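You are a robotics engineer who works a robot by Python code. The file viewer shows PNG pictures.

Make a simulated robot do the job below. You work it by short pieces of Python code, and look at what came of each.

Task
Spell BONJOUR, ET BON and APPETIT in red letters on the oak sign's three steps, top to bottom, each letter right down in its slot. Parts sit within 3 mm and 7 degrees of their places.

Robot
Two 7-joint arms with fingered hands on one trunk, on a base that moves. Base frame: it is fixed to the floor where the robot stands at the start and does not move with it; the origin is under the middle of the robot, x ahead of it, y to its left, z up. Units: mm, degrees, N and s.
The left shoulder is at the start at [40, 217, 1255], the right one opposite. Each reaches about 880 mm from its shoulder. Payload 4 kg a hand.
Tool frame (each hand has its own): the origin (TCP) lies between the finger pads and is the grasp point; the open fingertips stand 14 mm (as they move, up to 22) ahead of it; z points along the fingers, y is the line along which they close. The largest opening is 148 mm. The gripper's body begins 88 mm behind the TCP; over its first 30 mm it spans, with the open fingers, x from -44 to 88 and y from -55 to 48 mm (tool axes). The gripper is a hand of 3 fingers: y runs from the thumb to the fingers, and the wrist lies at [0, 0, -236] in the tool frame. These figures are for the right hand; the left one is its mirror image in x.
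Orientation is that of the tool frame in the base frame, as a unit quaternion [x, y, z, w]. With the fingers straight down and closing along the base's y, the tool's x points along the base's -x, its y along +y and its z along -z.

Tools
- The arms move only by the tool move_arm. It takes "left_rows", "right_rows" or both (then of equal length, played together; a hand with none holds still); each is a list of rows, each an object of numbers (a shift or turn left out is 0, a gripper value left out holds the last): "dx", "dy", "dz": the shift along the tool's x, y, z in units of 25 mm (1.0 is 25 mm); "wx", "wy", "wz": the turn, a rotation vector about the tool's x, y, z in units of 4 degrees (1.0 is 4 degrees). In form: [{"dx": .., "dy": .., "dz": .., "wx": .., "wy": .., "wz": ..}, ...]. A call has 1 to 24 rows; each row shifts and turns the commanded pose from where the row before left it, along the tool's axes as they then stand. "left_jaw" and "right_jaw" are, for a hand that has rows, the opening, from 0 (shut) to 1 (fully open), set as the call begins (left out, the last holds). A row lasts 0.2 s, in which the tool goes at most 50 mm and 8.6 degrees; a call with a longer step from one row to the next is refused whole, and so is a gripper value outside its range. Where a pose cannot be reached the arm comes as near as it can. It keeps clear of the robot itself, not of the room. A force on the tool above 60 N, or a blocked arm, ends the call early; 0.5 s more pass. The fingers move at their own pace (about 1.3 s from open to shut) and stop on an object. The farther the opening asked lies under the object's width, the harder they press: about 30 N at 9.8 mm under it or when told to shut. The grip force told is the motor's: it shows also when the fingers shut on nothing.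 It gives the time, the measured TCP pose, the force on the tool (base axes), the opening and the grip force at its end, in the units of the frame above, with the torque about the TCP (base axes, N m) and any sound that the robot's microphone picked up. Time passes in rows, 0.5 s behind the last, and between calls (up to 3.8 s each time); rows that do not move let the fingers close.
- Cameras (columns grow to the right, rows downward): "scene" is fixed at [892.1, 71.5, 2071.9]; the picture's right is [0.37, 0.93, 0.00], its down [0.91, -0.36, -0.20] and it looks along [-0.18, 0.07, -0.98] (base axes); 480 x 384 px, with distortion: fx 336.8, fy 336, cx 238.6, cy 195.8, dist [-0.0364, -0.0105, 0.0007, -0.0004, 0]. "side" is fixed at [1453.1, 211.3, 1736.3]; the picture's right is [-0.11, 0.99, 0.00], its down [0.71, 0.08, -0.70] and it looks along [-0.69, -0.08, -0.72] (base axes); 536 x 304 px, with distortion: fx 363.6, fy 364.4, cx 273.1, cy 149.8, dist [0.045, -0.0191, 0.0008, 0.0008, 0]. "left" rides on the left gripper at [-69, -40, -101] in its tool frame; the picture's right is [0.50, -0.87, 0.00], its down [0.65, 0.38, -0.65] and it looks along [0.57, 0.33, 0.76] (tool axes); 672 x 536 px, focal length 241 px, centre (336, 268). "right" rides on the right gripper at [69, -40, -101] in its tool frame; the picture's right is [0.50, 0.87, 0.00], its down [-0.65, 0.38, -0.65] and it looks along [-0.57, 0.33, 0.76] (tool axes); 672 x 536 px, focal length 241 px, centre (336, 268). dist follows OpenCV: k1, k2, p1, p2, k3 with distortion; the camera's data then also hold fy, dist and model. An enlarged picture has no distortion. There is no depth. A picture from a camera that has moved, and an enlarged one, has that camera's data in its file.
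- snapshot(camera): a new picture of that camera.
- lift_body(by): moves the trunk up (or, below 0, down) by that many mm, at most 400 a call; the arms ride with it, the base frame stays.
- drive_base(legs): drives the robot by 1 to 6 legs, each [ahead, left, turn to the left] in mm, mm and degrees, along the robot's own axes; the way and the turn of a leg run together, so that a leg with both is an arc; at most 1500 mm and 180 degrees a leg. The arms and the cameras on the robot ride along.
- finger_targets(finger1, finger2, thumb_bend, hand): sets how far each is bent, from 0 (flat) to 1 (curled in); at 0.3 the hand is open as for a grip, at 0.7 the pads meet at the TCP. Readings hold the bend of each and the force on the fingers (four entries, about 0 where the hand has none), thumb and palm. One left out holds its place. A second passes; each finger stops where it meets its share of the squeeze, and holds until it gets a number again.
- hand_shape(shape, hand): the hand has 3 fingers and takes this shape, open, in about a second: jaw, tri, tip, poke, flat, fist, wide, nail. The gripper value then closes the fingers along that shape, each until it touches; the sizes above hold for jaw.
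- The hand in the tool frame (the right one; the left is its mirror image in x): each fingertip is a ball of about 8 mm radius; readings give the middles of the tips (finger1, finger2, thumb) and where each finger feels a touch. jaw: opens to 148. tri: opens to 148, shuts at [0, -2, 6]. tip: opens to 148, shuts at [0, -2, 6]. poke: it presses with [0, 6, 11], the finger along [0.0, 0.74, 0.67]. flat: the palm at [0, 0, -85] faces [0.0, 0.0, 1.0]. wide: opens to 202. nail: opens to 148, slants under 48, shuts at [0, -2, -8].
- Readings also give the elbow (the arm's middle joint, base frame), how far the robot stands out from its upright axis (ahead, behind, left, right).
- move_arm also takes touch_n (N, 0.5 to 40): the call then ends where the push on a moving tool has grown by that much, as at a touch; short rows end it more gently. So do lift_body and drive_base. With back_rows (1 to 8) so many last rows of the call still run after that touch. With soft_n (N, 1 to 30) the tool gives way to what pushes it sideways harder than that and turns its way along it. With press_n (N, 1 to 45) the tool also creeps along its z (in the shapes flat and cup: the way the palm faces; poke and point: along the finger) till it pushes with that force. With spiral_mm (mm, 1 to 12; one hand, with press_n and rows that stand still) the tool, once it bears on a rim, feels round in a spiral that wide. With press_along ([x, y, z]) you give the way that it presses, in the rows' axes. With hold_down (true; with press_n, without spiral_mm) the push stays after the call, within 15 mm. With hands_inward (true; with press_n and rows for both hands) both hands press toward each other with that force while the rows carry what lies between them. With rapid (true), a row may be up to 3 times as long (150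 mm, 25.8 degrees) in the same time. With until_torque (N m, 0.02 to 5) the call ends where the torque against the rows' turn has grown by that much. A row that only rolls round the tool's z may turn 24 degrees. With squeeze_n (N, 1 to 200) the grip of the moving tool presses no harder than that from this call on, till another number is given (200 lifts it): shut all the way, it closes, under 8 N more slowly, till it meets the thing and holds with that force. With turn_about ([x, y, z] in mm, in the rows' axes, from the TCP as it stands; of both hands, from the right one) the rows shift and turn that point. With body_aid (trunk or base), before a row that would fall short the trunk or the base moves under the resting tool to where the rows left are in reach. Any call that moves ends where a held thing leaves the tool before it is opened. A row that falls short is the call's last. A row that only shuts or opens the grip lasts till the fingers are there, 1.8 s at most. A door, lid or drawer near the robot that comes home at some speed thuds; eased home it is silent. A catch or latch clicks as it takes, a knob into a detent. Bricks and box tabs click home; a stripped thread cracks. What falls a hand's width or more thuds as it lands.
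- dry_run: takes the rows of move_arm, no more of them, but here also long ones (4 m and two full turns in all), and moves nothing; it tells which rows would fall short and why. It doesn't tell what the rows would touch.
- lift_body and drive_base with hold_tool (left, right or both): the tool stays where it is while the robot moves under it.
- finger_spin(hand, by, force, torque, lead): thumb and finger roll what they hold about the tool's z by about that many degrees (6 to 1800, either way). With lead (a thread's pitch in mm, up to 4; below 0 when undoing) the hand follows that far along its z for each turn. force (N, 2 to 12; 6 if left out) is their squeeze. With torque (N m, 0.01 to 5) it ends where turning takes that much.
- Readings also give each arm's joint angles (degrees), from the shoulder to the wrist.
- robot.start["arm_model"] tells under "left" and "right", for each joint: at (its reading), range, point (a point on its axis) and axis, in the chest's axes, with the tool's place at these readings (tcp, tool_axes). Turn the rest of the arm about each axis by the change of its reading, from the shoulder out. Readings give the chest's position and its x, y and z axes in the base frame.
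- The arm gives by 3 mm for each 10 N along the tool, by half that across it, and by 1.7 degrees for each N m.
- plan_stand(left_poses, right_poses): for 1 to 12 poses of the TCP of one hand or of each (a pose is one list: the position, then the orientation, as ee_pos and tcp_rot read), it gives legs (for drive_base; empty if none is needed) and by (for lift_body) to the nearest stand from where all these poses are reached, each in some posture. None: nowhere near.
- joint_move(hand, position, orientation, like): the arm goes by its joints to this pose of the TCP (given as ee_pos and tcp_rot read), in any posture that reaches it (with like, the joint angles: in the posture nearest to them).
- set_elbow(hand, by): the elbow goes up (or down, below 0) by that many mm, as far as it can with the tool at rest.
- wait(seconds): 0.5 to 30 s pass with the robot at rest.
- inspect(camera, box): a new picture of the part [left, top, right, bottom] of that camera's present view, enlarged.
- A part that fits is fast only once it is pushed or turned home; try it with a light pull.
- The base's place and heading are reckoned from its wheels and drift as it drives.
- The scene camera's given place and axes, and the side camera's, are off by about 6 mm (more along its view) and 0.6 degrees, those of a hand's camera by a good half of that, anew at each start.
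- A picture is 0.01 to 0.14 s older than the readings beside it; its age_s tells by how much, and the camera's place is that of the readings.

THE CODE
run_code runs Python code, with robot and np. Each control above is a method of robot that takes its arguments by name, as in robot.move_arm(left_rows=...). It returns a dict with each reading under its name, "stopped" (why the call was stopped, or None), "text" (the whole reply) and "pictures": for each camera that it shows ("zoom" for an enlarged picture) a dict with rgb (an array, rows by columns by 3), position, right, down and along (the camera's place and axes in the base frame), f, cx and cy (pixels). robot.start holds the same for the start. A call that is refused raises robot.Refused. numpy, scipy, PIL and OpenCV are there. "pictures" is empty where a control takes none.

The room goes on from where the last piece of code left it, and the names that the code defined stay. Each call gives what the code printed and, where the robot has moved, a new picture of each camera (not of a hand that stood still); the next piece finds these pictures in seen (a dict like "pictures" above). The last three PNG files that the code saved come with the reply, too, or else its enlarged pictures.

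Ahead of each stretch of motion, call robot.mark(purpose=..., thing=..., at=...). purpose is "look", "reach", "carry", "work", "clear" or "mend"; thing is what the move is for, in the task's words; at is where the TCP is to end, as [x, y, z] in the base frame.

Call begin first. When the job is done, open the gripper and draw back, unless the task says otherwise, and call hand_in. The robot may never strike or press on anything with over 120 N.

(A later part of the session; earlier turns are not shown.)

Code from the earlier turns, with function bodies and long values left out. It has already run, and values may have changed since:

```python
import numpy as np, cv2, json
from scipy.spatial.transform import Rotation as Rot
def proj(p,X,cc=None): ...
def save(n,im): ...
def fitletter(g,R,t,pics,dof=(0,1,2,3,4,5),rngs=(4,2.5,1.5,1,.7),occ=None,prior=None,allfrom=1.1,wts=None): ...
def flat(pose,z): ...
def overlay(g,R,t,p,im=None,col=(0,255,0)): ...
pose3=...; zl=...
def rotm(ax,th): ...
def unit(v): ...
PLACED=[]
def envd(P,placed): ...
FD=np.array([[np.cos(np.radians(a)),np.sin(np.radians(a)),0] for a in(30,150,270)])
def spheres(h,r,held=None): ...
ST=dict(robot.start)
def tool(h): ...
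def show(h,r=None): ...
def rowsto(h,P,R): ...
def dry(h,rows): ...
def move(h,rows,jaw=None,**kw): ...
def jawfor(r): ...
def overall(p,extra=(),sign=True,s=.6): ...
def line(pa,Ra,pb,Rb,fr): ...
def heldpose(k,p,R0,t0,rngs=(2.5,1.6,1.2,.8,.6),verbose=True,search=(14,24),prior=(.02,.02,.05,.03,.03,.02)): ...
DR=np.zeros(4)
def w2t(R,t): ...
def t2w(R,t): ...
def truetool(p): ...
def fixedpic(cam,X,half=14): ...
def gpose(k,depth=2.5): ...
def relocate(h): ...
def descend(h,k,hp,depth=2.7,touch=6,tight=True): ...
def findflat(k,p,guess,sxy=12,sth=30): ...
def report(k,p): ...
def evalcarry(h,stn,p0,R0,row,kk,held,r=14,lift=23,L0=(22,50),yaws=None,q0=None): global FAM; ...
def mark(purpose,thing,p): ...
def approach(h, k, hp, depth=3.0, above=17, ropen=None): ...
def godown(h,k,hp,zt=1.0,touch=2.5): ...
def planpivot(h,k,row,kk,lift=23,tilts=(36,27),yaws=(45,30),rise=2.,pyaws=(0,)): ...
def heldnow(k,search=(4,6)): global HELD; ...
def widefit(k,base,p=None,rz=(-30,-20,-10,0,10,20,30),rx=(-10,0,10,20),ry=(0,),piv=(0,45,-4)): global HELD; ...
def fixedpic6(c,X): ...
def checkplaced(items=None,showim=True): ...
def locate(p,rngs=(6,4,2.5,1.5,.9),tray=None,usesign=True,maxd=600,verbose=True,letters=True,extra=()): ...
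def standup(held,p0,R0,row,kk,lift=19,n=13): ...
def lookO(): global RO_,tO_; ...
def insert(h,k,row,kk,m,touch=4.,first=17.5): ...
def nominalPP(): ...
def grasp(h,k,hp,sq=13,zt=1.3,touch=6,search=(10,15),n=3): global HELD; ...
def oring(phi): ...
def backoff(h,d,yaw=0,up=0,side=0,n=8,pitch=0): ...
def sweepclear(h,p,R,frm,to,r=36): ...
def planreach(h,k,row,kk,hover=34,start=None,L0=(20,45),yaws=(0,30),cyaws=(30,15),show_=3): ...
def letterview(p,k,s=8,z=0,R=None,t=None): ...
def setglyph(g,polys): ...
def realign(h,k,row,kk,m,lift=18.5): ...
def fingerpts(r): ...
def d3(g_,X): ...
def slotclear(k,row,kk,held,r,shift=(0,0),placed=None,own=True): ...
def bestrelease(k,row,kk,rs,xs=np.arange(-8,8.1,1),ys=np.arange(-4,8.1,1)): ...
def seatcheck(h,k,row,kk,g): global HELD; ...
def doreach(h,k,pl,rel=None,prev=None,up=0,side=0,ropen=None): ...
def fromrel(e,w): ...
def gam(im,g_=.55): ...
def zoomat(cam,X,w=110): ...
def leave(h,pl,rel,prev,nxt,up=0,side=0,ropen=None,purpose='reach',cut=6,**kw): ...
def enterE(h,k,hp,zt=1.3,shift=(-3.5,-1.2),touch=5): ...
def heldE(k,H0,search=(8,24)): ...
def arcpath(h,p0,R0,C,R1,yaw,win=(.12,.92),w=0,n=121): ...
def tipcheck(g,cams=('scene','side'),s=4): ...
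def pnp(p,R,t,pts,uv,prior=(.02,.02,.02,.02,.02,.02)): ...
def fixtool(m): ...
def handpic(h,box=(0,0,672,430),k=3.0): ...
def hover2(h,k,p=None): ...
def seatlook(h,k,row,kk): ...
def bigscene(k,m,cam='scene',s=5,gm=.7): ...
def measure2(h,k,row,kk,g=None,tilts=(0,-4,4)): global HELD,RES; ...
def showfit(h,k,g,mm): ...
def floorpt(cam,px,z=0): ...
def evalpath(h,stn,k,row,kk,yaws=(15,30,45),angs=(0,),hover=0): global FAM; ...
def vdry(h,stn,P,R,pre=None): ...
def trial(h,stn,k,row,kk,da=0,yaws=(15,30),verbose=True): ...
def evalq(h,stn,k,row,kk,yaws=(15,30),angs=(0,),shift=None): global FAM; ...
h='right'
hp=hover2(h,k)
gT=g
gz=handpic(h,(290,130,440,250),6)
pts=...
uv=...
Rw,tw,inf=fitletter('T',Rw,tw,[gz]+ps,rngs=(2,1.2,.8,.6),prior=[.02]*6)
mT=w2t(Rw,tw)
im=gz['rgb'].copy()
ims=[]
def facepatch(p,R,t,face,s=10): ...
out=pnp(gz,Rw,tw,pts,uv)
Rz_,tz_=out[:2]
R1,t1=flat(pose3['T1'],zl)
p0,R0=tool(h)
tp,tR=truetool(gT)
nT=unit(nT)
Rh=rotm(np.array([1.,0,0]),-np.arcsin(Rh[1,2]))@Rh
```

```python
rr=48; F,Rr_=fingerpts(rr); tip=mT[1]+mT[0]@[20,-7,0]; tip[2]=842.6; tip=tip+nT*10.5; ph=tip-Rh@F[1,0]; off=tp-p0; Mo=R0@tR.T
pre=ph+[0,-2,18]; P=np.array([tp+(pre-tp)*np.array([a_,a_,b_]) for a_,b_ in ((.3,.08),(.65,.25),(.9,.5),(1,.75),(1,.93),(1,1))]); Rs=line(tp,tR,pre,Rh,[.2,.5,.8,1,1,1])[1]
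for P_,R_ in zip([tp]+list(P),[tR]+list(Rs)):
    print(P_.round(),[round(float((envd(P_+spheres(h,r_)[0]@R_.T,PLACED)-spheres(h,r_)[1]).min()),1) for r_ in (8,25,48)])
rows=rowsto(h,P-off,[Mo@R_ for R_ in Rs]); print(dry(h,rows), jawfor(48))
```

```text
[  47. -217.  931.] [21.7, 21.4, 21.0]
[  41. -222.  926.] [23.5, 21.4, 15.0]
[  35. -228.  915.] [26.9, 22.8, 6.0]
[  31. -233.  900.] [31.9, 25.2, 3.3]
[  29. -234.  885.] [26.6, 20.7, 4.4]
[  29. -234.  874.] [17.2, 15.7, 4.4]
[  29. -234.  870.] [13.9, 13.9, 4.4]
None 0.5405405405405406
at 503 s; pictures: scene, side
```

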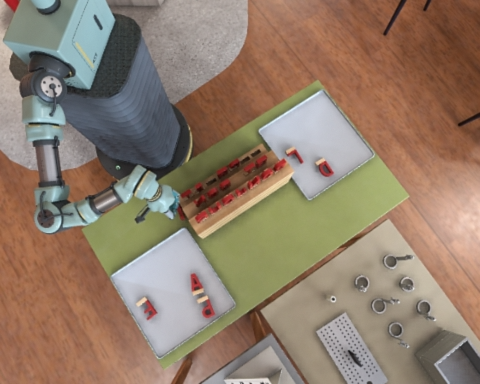

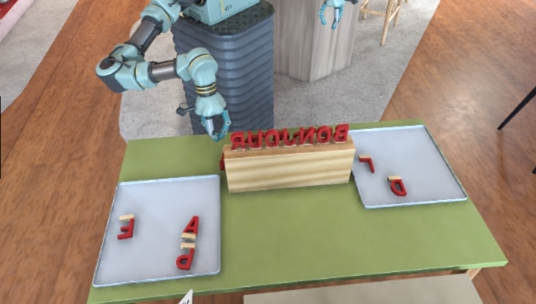

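```python
pre=ph+[-2,-6,18]; P=np.array([tp+(pre-tp)*np.array([a_,a_,b_]) for a_,b_ in ((.35,.08),(.75,.25),(.95,.5),(1,.75),(1,.93),(1,1))])
mark('reach','letter T',ph-off); r=move(h,rowsto(h,P-off,[Mo@R_ for R_ in Rs]),jawfor(48)); show(h,r)
g=handpic(h,(0,0,672,536),3); g['dr']=DR.copy(); locate(g,(4,3,2,1.2,.8)); tp,tR=truetool(g); print('true',tp.round(1),'aim',pre.round(1))
im=overall(g,s=1) ; overlay('T',*t2w(*mT),g,im); save('a',cv2.resize(im,None,fx=.7,fy=.7,interpolation=cv2.INTER_AREA))
```

```text
right t 504.3 stop None p [  33.  -240.1  872.4] z [ 0.24  0.   -0.97] F [0.2, -0.8, 0.4] gap 79.7 grip 0.0 ff [0.1, 0.0, 0.0, 0.1, 0.0, 0.1] 
   tips [[42.3, 25.0, 6.4], [-42.1, 23.7, 6.1], [0.8, -48.2, 6.1]] r [49.1 48.3 48.2] q [  25.   69.  -31.  120.   96. -115.  -50.] elb [ -91. -515. 1085.]
    right joints allow a turn about the tool's z of : [220.0, -120.0]
locate [ 5.61 -0.12 -1.61  0.04 -0.01  0.07] med 0.208 [('R', 17), ('T3', 43), ('I', 44), ('E2', 31)] 243
true [  28.8 -243.2  870.3] aim [  26.8 -238.3  870. ]
at 504 s; pictures: scene, right, side, a.png
```

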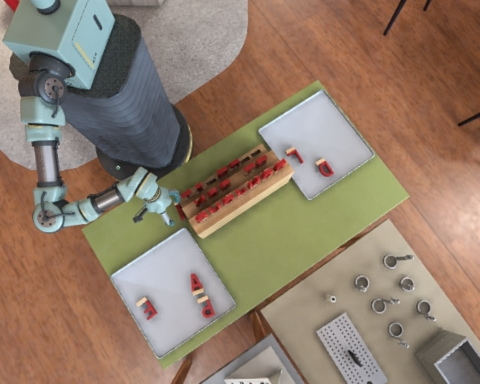

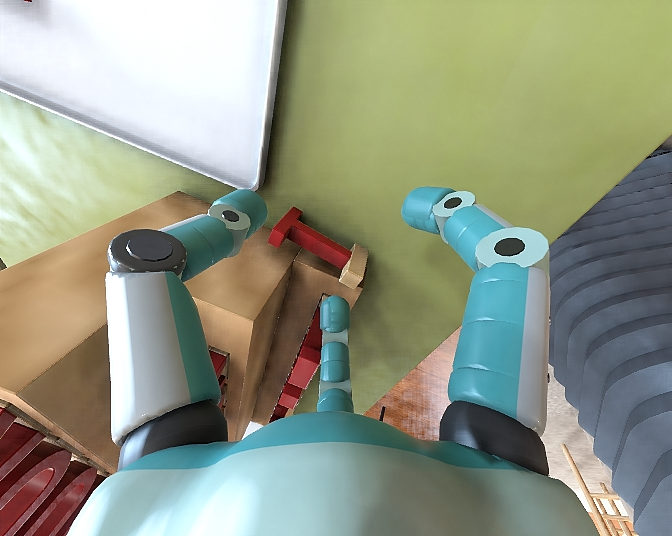

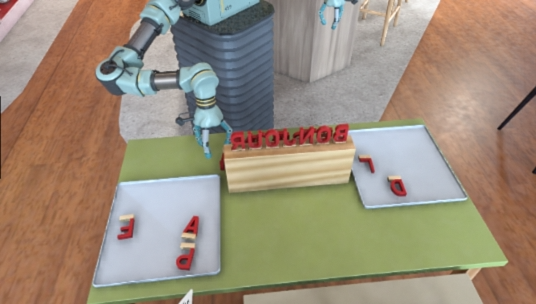

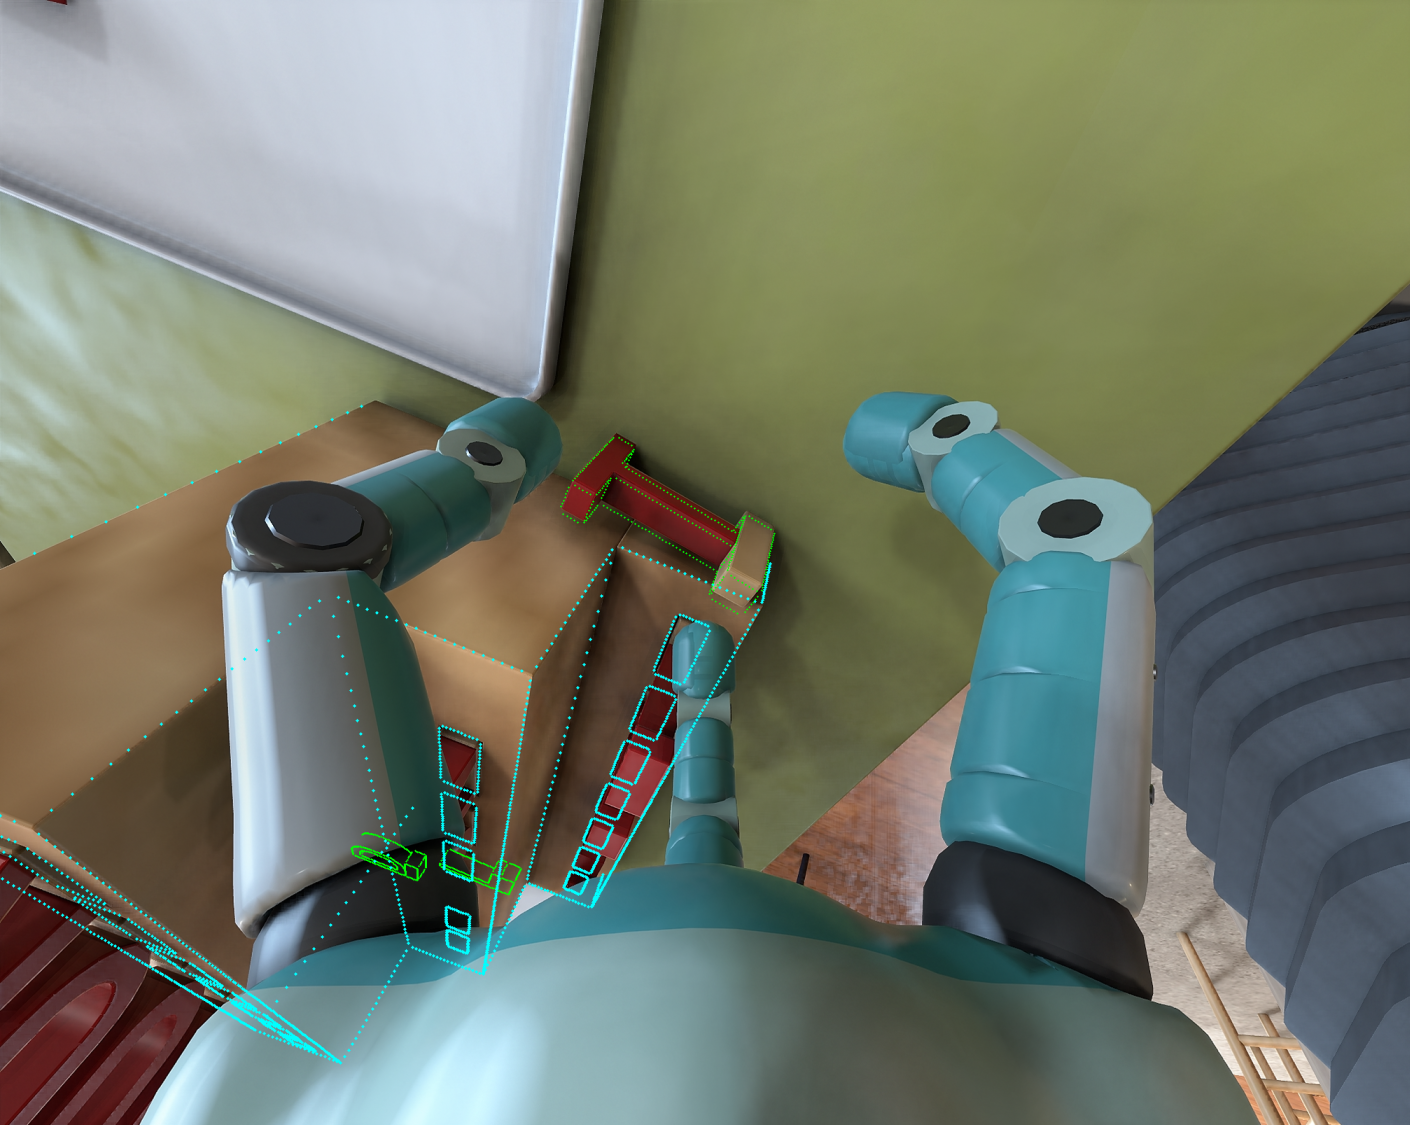

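```python
Rw,tw,inf=fitletter('T',*t2w(*mT),[g],rngs=(2,1.2,.8,.6),dof=(0,1,2),prior=[.5,.05,.05,.3,.3,.3]); mT2=w2t(Rw,tw); print(mT2[1].round(1),inf['n'],round(inf['med'],2))
tipT=np.array(ST[h+'_fingertips'])[1]; tip=mT2[1]+mT2[0]@[20,-7,0]; print('foot top',tip.round(1)); tip[2]=842.8; tip=tip+nT*11.3
p0,R0=tool(h); ph=p0+(tip-(tp+tR@tipT)); print('shift',(ph-p0).round(1))
P=[p0+(ph-p0)*np.array([a_,a_,b_]) for a_,b_ in ((.5,.05),(.9,.25),(1,.55),(1,.85),(1,1))]+[ph-nT*d_ for d_ in (1.5,6,11,16,21,26)]
mark('work','letter T',P[-1]); r=move(h,rowsto(h,np.array(P),[R0]*len(P)),touch_n=4); show(h,r); print((tool(h)[0]-P[-1]).round(1))
```

```text
[  20.9 -198.5  818.9] [142] 0.08
foot top [  14.  -197.2  838.9]
shift [ -0.1  11.1 -18.2]
right t 507.8 stop None p [  29.5 -256.5  855. ] z [ 0.24  0.   -0.97] F [0.5, 0.1, 0.3] gap 79.7 grip 0.0 ff [0.0, 0.1, 0.0, 0.1, 0.1, 0.0] 
   tips [[42.3, 25.0, 6.4], [-42.1, 23.7, 6.1], [0.8, -48.2, 6.1]] r [49.1 48.3 48.2] q [  20.   71.  -29.  120.   92. -108.  -53.] elb [-101. -528. 1088.]
    right joints allow a turn about the tool's z of : [220.0, -120.0]
[ 1.1 -1.9  0.8]
at 508 s; pictures: scene, right, side
```

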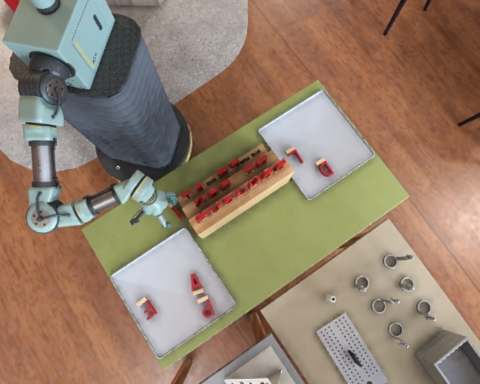

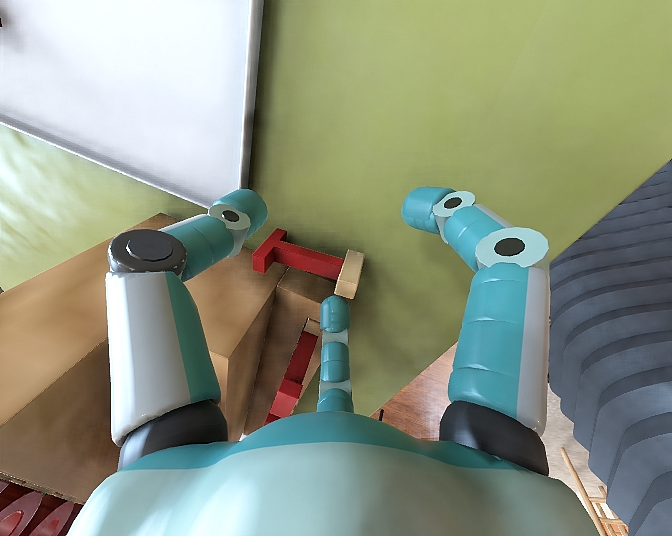

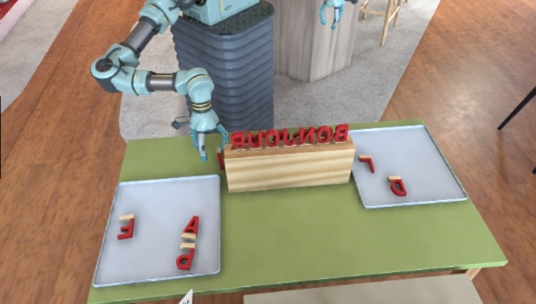

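```python
g=handpic(h,(0,0,672,536),3); g['dr']=DR.copy(); locate(g,(4,3,2,1.2,.8)); tp,tR=truetool(g)
gz=handpic(h,(220,190,400,340),6); gz['dr']=DR.copy(); gz['nz']=g['nz'].copy()
def onedge(v,u,hd):
    up_=np.array([np.cos(np.radians(hd)),np.sin(np.radians(hd)),0]); x_=np.array([0,0,1.]); return np.c_[x_,up_,np.cross(x_,up_)],np.array([v,u,822.])
best=None
for v0 in (16,20,24):
  for u0 in (-212,-216,-220):
    for hd in (6,10,14):
        Rw,tw,inf=fitletter('T',*t2w(*onedge(v0,u0,hd)),[gz],rngs=(3,2,1.2,.8),prior=[.1]*6); sc=inf['n'][0]*np.exp(-3*inf['med'])
        if best is None or sc>best[0]: best=(sc,Rw,tw,inf)
_,Rw,tw,inf=best; mT=w2t(Rw,tw); print(mT[0].round(3),mT[1].round(1),inf['n'],inf['med']); print('tips',(tp+np.array(ST[h+'_fingertips'])@tR.T).round(1))
print((mT[1]+np.array([[20,-14,0],[20,0,0],[20,60,0],[20,51,0],[20,-14,-13.5],[20,60,-13.5]])@mT[0].T).round(1))
ps=[fixedpic(c_,t2w(np.eye(3),np.array([45,-215,820.]))[1]) for c_ in ('scene','side')]
save('a',overlay('T',Rw,tw,gz)); save('b',np.hstack([cv2.resize(overlay('T',Rw,tw,p_),(800,800)) for p_ in ps]))
```

```text
locate [ 8.07 -1.78  2.34 -0.2  -1.09 -0.01] med 0.123 [('T3', 52)] 115
[[-0.01  0.99 -0.11]
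 [-0.02  0.11  0.99]
 [ 1.    0.02  0.02]] [  17.9 -215.3  817.1] [191] 0.05923061758812117
tips [[  -6.1 -292.6  834.9]
 [  12.7 -210.5  840.9]
 [  71.8 -268.1  855.4]]
[[   3.7 -217.2  836.8]
 [  17.6 -215.6  837.1]
 [  77.2 -208.8  838. ]
 [  68.3 -209.8  837.8]
 [   5.3 -230.6  836.6]
 [  78.8 -222.2  837.8]]
at 508 s; pictures: a.png, b.png
```

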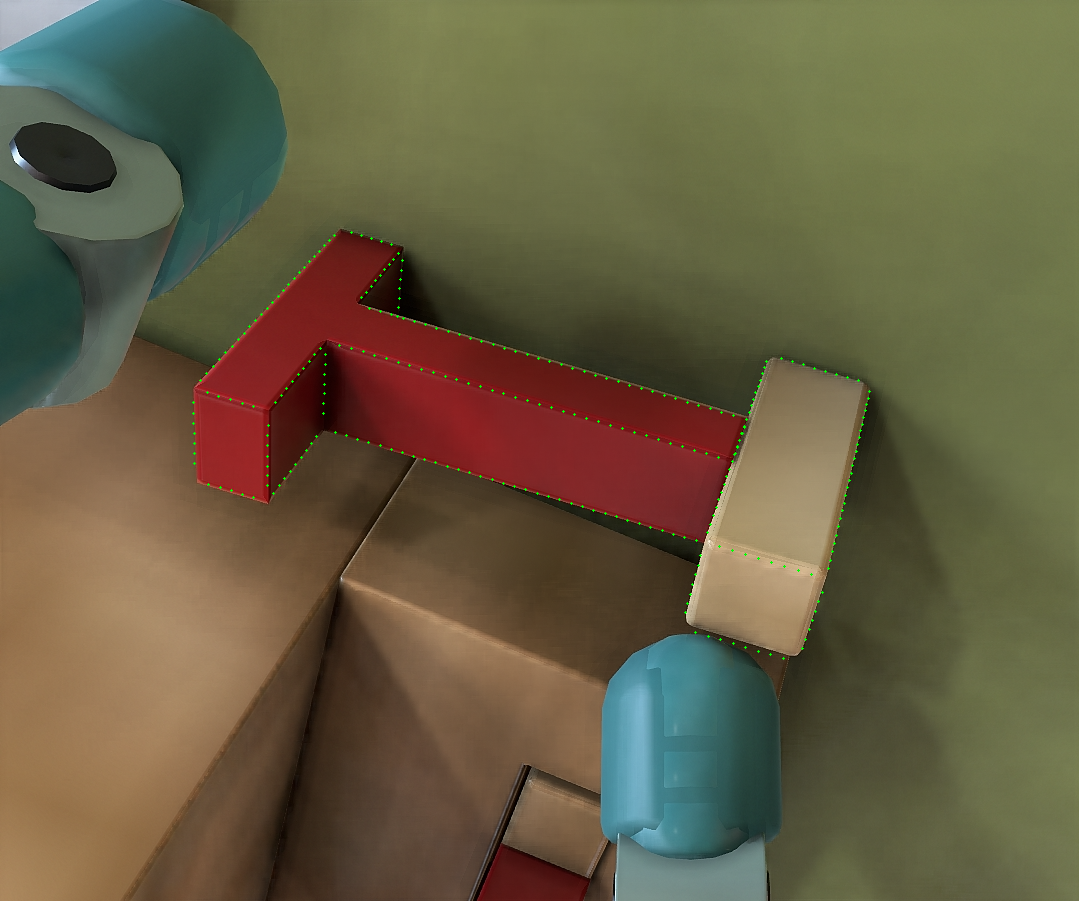

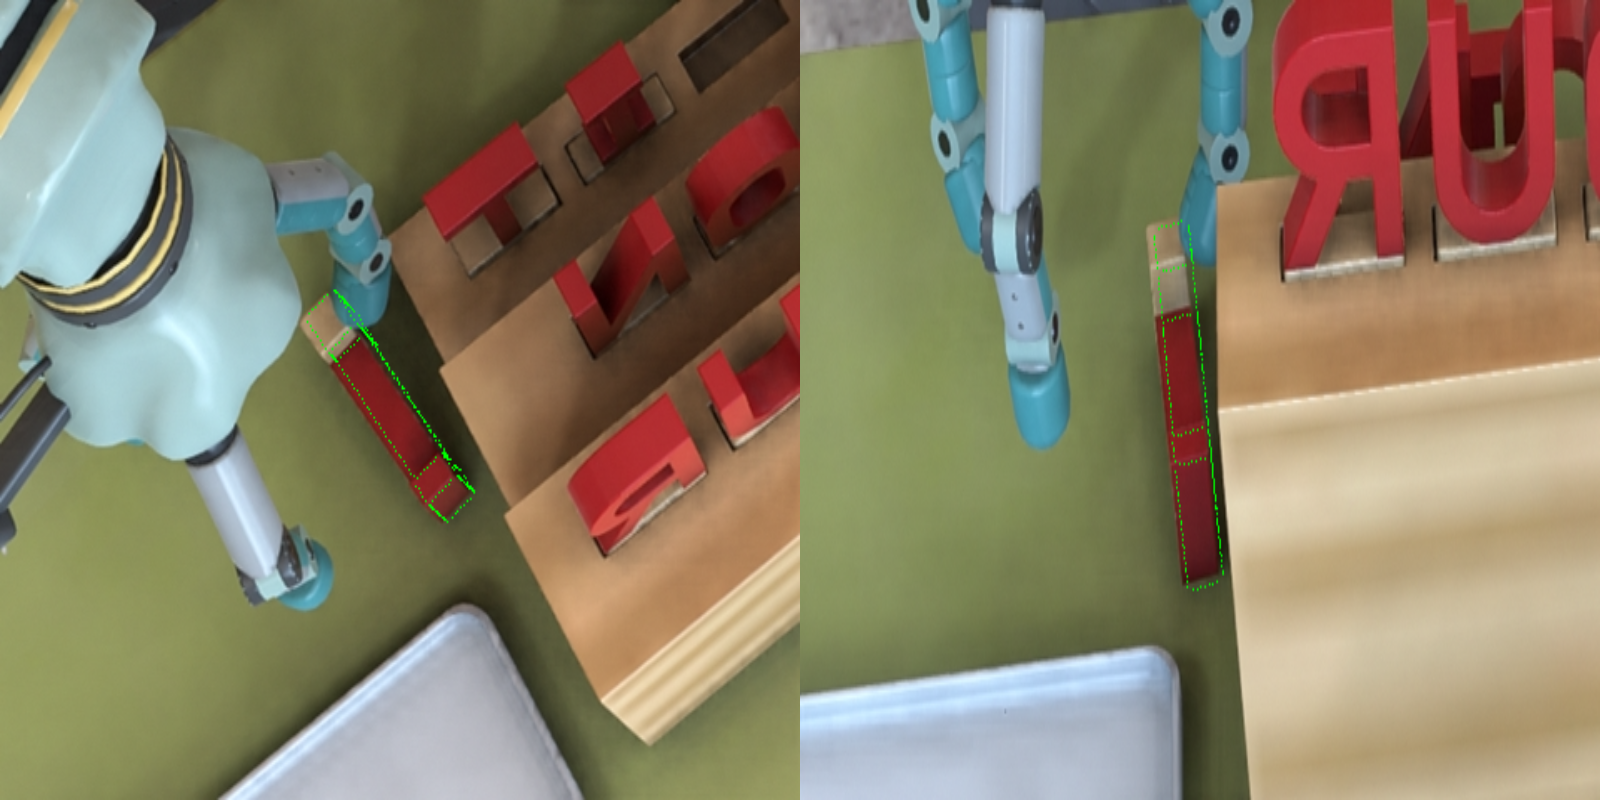

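```python
tipT=np.array([-41.8,24.1,6.1]); b0=(tp+tR@tipT-mT[1])@mT[0]; print('ball in letter',b0.round(1))
p0,R0=tool(h); nT=unit(np.r_[mT[0][:2,2],0]); lT=unit(np.r_[mT[0][:2,1],0])
sh=nT*(-9.3-b0[2])+lT*(-6.5-b0[1]); zt_=26.9-b0[0]; print(sh.round(1),round(zt_,1))
P=[p0+sh*.08+[0,0,zt_+2.5],p0+sh*.55+[0,0,zt_+4.5],p0+sh+[0,0,zt_+4],p0+sh+[0,0,zt_+2.5]]+[p0+sh+[0,0,zt_+z] for z in (1.2,0,-1,-2,-3)]
mark('work','letter T',P[-3]); r=move(h,rowsto(h,np.array(P),[R0]*len(P)),touch_n=1.8); show(h,r); print((tool(h)[0]-P[-4]).round(1))
gz=handpic(h,(250,210,430,360),6); gz['dr']=DR.copy(); gz['nz']=g['nz'].copy()
Rw,tw,inf=fitletter('T',*t2w(*mT),[gz],rngs=(3,2,1.2,.8),prior=[.1]*6); mT3=w2t(Rw,tw); tp,tR=truetool(gz); print('ball in letter',((tp+tR@tipT-mT3[1])@mT3[0]).round(1),inf['n'],mT3[1].round(1),mT3[0][:,0].round(2)); save('a',overlay('T',Rw,tw,gz))
```

```text
ball in letter [23.7 -4.7  5.5]
[ -0.1 -14.9  -0. ] 3.2
right t 510.0 stop stopped in row 7 (right hand): the force on the tool changed by as much as was asked; the commanded pose now lies on the row's line, as far along as the tool got p [  27.2 -271.1  858.3] z [ 0.23  0.   -0.97] F [0.4, 0.0, 0.0] gap 79.7 grip 0.0 ff [0.1, 0.6, 0.0, 0.0, 0.0, 0.0] 
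   tips [[42.3, 25.0, 6.4], [-42.1, 23.7, 6.1], [0.8, -48.2, 6.1]] r [49.1 48.3 48.2] q [  16.   75.  -28.  121.   91. -104.  -55.] elb [-104. -542. 1104.]
    right_touch : [None, [-40.5, 28.5, 14.1], None]
    right joints allow a turn about the tool's z of : [220.0, -110.0]
    stopped in row 7 (right hand) : the force on the tool changed by as much as was asked; the commanded pose now lies on the row's line, as far along as the tool got
[-2.2  0.4  0.1]
ball in letter [28.6 -7.2 -9.4] [188] [  18.1 -215.6  816.8] [-0.01 -0.01  1.  ]
at 510 s; pictures: scene, right, side, a.png
```

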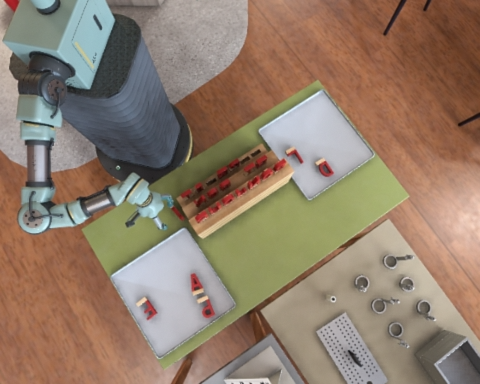

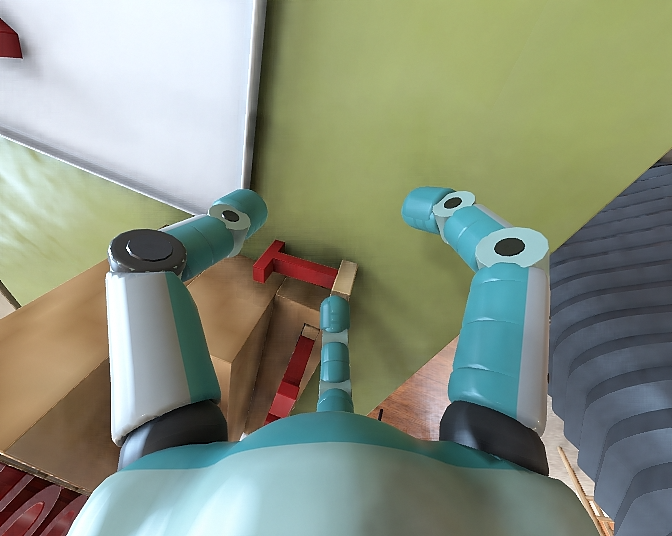

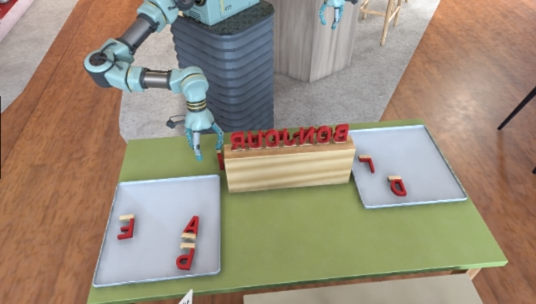

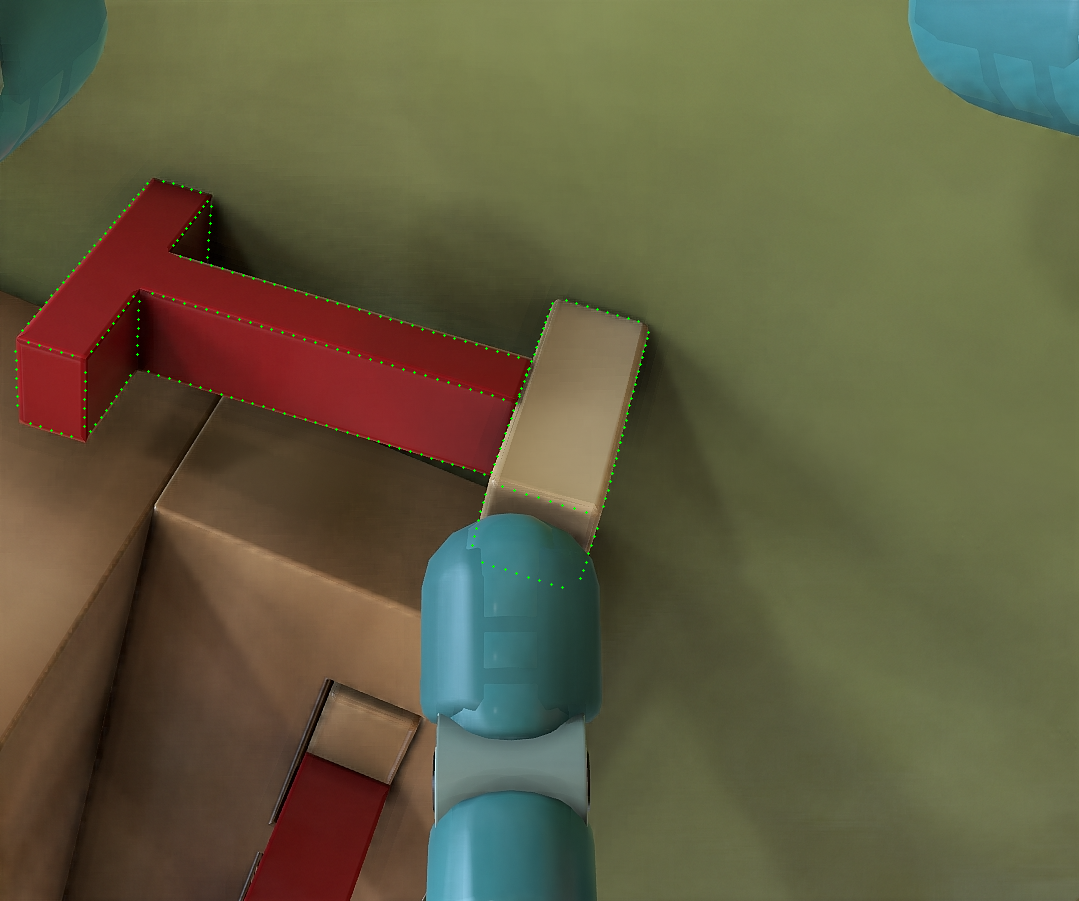

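```python
p0,R0=tool(h)
P=[p0-nT*d_+[0,0,z] for d_,z in ((.3,-1.2),(3,-1.6),(7.5,-1.7),(12,-2.1),(16,-2.8),(20,-3.2),(25,1),(28,8))]
mark('work','letter T',P[-1]); r=move(h,rowsto(h,np.array(P),[R0]*len(P)),touch_n=10); show(h,r)
```

```text
right t 512.3 stop None p [  32.6 -298.3  866.4] z [ 0.24  0.   -0.97] F [1.0, 0.2, -0.5] gap 79.7 grip 0.0 ff [0.0, 0.0, 0.1, 0.0, 0.0, 0.0] 
   tips [[42.3, 25.0, 6.4], [-42.1, 23.7, 6.1], [0.8, -48.2, 6.1]] r [49.1 48.3 48.2] q [ 11.  82. -26. 122.  90. -95. -59.] elb [-110. -564. 1146.]
    right joints allow a turn about the tool's z of : [230.0, -110.0]
at 512 s; pictures: scene, right, side
```

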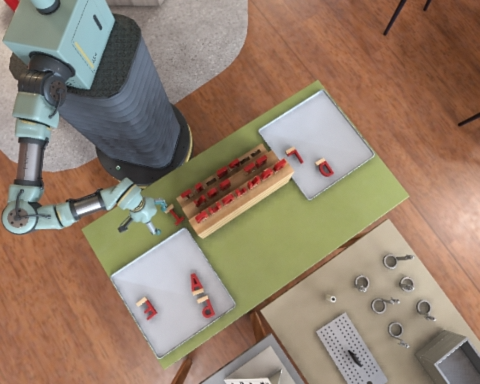

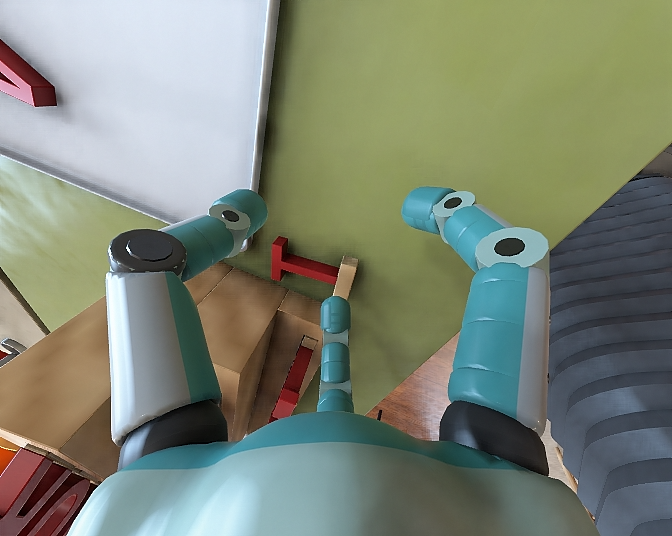

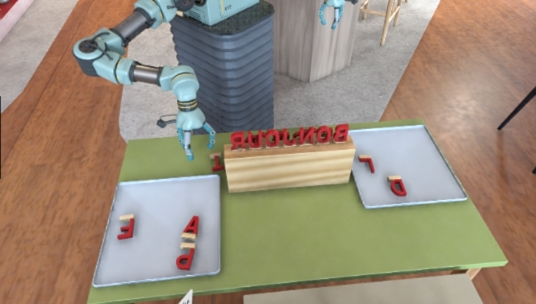

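```python
g=handpic(h,(0,0,672,536),3); g['dr']=DR.copy(); locate(g,(4,3,2,1.2,.8))
ps=[fixedpic(c_,t2w(np.eye(3),np.array([45,-228,816.]))[1]) for c_ in ('scene','side')]
def flatT(v,u,hd,z=816.0):
    up_=np.array([np.cos(np.radians(hd)),np.sin(np.radians(hd)),0]); z_=np.array([0,0,1.]); return np.c_[np.cross(up_,z_),up_,z_],np.array([v,u,z])
best=None
for v0 in (15,20):
  for u0 in (-228,-234,-240):
    for hd in (0,6,12):
        Rw,tw,inf=fitletter('T',*t2w(*flatT(v0,u0,hd)),[g]+ps,dof=(0,1,5),rngs=(4,3,2,1.2,.8),prior=[.05]*6); sc=sum(inf['n'])*np.exp(-3*inf['med'])
        if best is None or sc>best[0]: best=(sc,Rw,tw,inf)
_,Rw,tw,inf=best; mT=w2t(Rw,tw); print(mT[1].round(1),np.degrees(np.arctan2(mT[0][1,1],mT[0][0,1])).round(1),inf['n'],inf['med'],zl)
save('a',overlay('T',Rw,tw,g)[550:1150,650:1350]); save('b',np.hstack([cv2.resize(overlay('T',Rw,tw,p_),(800,800)) for p_ in ps]))
```

```text
locate [ 5.4  -1.38  0.14  0.09 -0.05  0.11] med 0.171 [('A', 67), ('R', 22), ('T3', 40)] 162
[  20.8 -238.3  816. ] 7.8 [121, 279, 175] 0.17522561575955678 816.8271213679595
at 512 s; pictures: a.png, b.png
```

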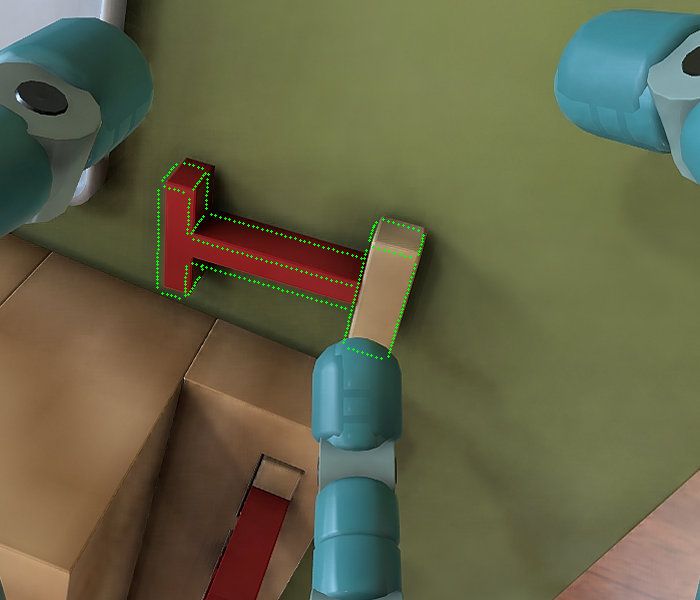

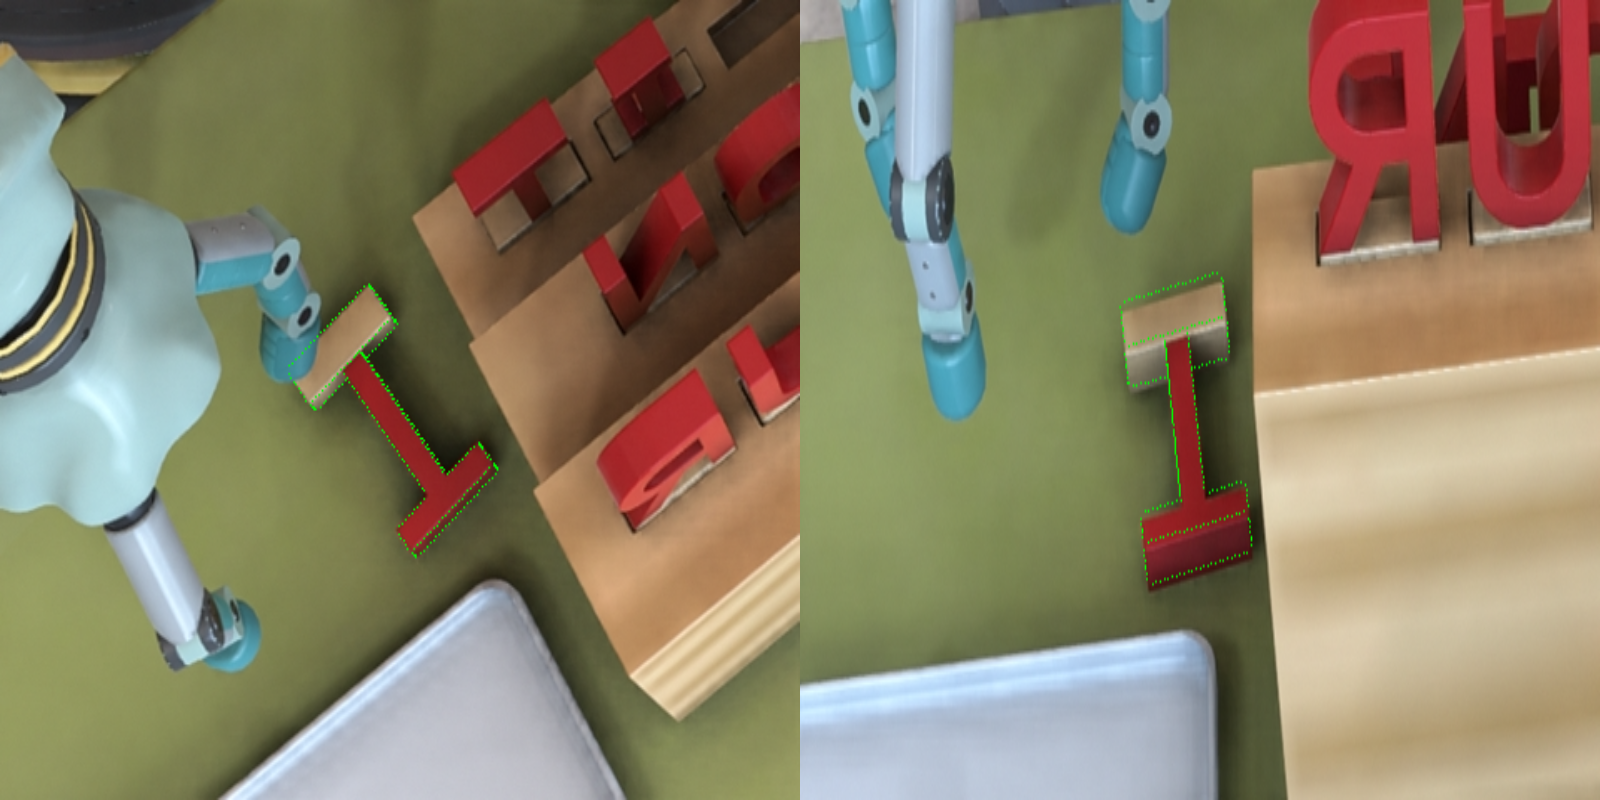

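```python
tp,tR=truetool(g); p0,R0=tool(h); off=tp-p0; Mo=R0@tR.T
pt,Rt=gpose('T1',0); Rg=mT[0]@Rt; pc=mT[1]+mT[0]@[0,3.5,13.5]; dv=np.array([-26,-30,0.])
pre=pc+[0,0,12]; P,Rs=line(tp,tR,pre,Rg,[.2,.45,.72,.92,1]); P[:,2]+=[2,5,5,2,0]
hov=mT[1]+dv+mT[0]@[0,51.3,30]
allP=np.vstack([P,[pc,pc+dv,hov,hov-[0,0,31]]]); allR=list(Rs)+[Rg]*4
for P_,R_,r_ in zip(allP,allR,[44,34,24,21,21,21,21,21,21]):
    SP,SR=spheres(h,r_); d=envd(P_+SP@R_.T,PLACED)-SR; d[[0,5,10]]+=10*(P_[2]<820); print(P_.round(),d.min().round(1),end=' | ')
print(dry(h,rowsto(h,allP-off,[Mo@R_ for R_ in allR])))
```

```text
[  27. -288.  862.] 33.9 | [  26. -272.  859.] 33.8 | [  25. -255.  853.] 29.5 | [  25. -243.  845.] 21.1 | [  24. -238.  842.] 16.2 | [  24. -238.  830.] 7.0 | [  -2. -268.  830.] 7.0 | [  46. -261.  846.] 23.5 | [  46. -261.  815.] 2.5 | None
at 512 s; pictures: scene, side
```

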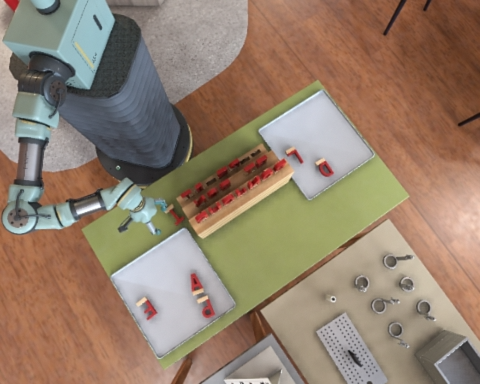

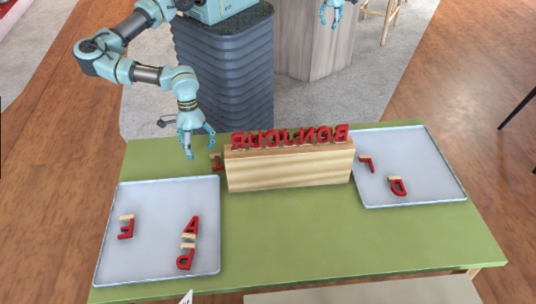

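```python
mark('reach','letter T',pc-off); r=move(h,rowsto(h,P-off,[Mo@R_ for R_ in Rs]),jawfor(21)); show(h,r)
g=handpic(h,(0,0,672,536),3); g['dr']=DR.copy(); locate(g,(4,3,2,1.2,.8)); tp,tR=truetool(g)
gz=handpic(h,(200,110,490,365),4); gz['dr']=DR.copy(); gz['nz']=g['nz'].copy(); Rl=tR.T@mT[0]; tl=tR.T@(mT[1]-tp)
Rl,tl,im=heldpose('T1',gz,Rl,tl,search=(5,5),prior=(.03,.03,.05,.25,.25,.03)); save('a',im); print('tcp in letter',(-Rl.T@tl).round(1),'by locate',((tp-mT[1])@mT[0]).round(1))
```

```text
right t 513.8 stop None p [  28.5 -236.6  844.8] z [-0.  0. -1.] F [-0.5, -0.5, -0.2] gap 25.6 grip 0.0 ff [0.0, 0.1, 0.1, 0.0, 0.1, 0.0] 
   tips [[17.2, 10.9, 5.9], [-17.9, 9.7, 6.4], [-0.3, -20.9, 5.5]] r [20.4 20.4 20.9] q [  29.   65.  -33.  107.  108. -116.  -77.] elb [ -87. -493. 1070.]
    right joints allow a turn about the tool's z of : [250.0, -100.0]
locate [ 3.46 -1.18 -0.73 -0.21  0.12 -0.01] med 0.125 [('T3', 77)] 114
held n [187] med 0.05 tips in letter [[19.5, -6.9, 23.8], [-15.6, -5.9, 23.6], [1.9, 24.8, 24.2]] sdf [-0.6 -4.5 -2.7] turn [ 0.1 -0.3 -0.1]
tcp in letter [ 2.3  3.9 29.8] by locate [ 1.9  3.6 26.6]
at 514 s; pictures: scene, right, side, a.png
```

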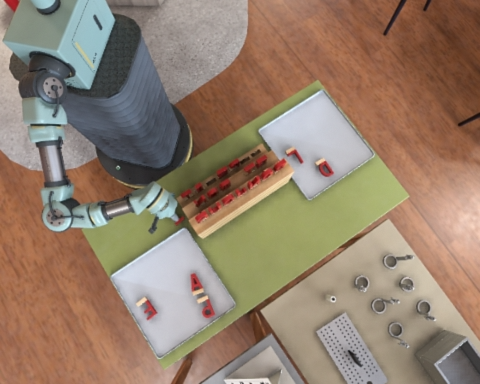

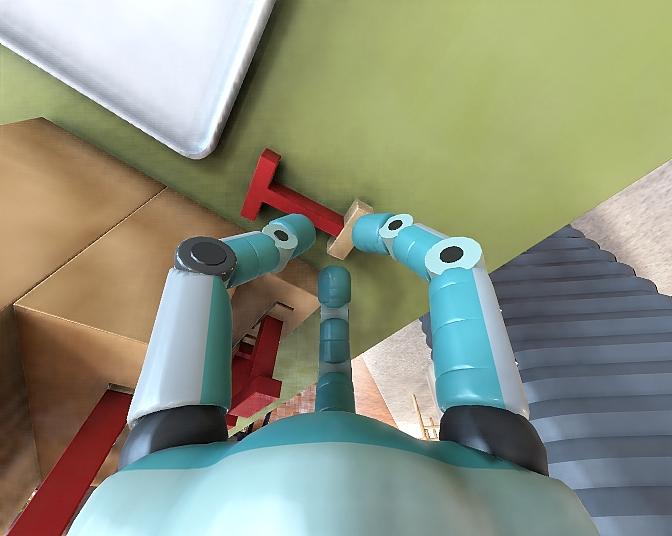

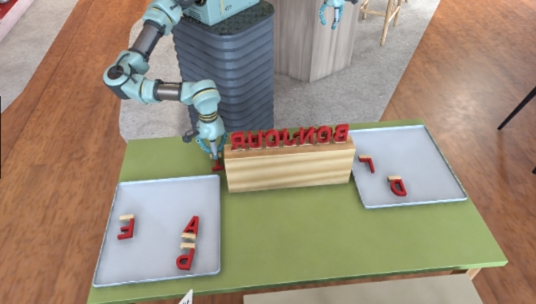

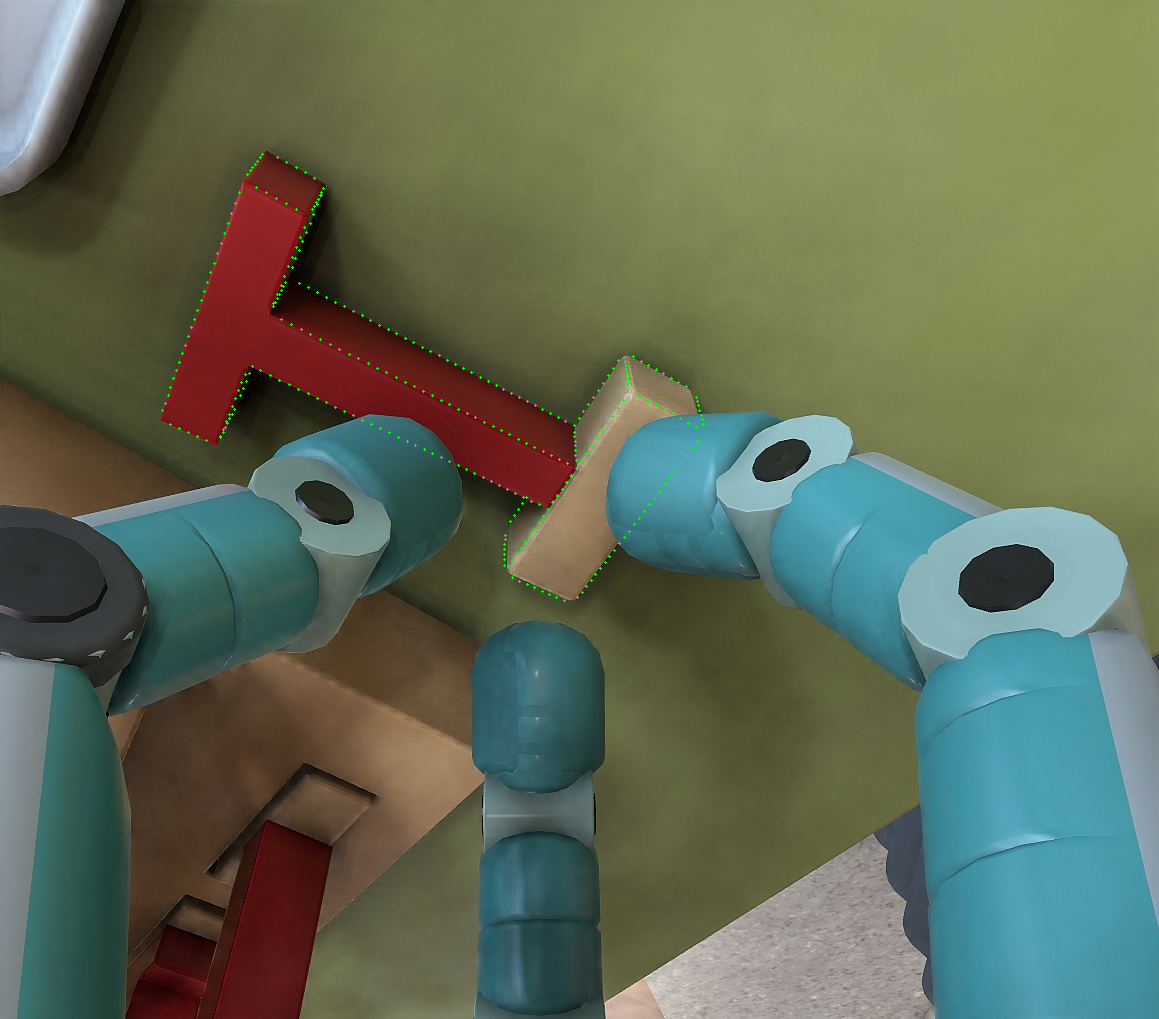

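```python
p0,R0=tool(h); sh=mT[0]@[-2.1,-.3,0]; lT=mT[0][:,1]
P=[p0+sh*a_+[0,0,z] for a_,z in ((.7,-4),(1,-8.5),(1,-11.5),(1,-13),(1,-14.2),(1,-15.4),(1,-16.6),(1,-17.8),(1,-19))]; e=P[-1]
P+=[e+[0,0,-1.5],e+dv*.2+[0,0,-1.6],e+dv*.55+[0,0,-1.6],e+dv*.88+[0,0,-1.6],e+dv+[0,0,-1.6],e+dv+[0,0,7],e+dv+lT*24+[0,0,17],e+dv+lT*47.8+[0,0,18]]
mark('work','letter T',P[-1]); r=move(h,rowsto(h,np.array(P),[R0]*len(P)),touch_n=2.5,back_rows=8); show(h,r); print((tool(h)[0]-P[-1]).round(1))
g=handpic(h,(0,0,672,536),3); g['dr']=DR.copy(); locate(g,(4,3,2,1.2,.8)); tp,tR=truetool(g)
gz=handpic(h,(200,110,490,365),4); gz['dr']=DR.copy(); gz['nz']=g['nz'].copy(); Rl=tR.T@mT[0]; tl=tR.T@(mT[1]+dv-tp)
Rl,tl,im=heldpose('T1',gz,Rl,tl,search=(8,10),prior=(.03,.03,.05,.25,.25,.03)); save('a',im); print('tcp in letter',(-Rl.T@tl).round(1),'by locate',((tp-mT[1]-dv)@mT[0]).round(1))
```

```text
right t 518.4 stop None p [  50.9 -257.7  846.4] z [-0.  0. -1.] F [-0.9, -0.2, 0.0] gap 25.3 grip 0.1 ff [0.0, 0.1, 0.0, 0.0, 0.0, 0.1] 
   tips [[19.8, 10.2, 5.9], [-19.1, 9.9, 6.2], [-0.3, -20.9, 5.5]] r [22.3 21.5 20.9] q [  28.   67.  -31.  103.  108. -114.  -84.] elb [ -88. -506. 1079.]
    right joints allow a turn about the tool's z of : [260.0, -90.0]
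    a touch in row 9; it went on from row 10 : 
[1.6 0.4 2.6]
locate [4.29 0.38 0.96 0.07 0.04 0.06] med 0.092 [('T3', 65), ('I', 48)] 128
held n [102] med 0.07 tips in letter [[23.4, 40.0, 25.7], [-15.5, 40.0, 25.5], [3.0, 71.0, 25.5]] sdf [11.5 11.  11. ] turn [ 1.  -0.2 -0.5]
tcp in letter [ 3.5 50.2 31.5] by locate [-0.8 51.8 28.3]
at 518 s; pictures: scene, right, side, a.png
```

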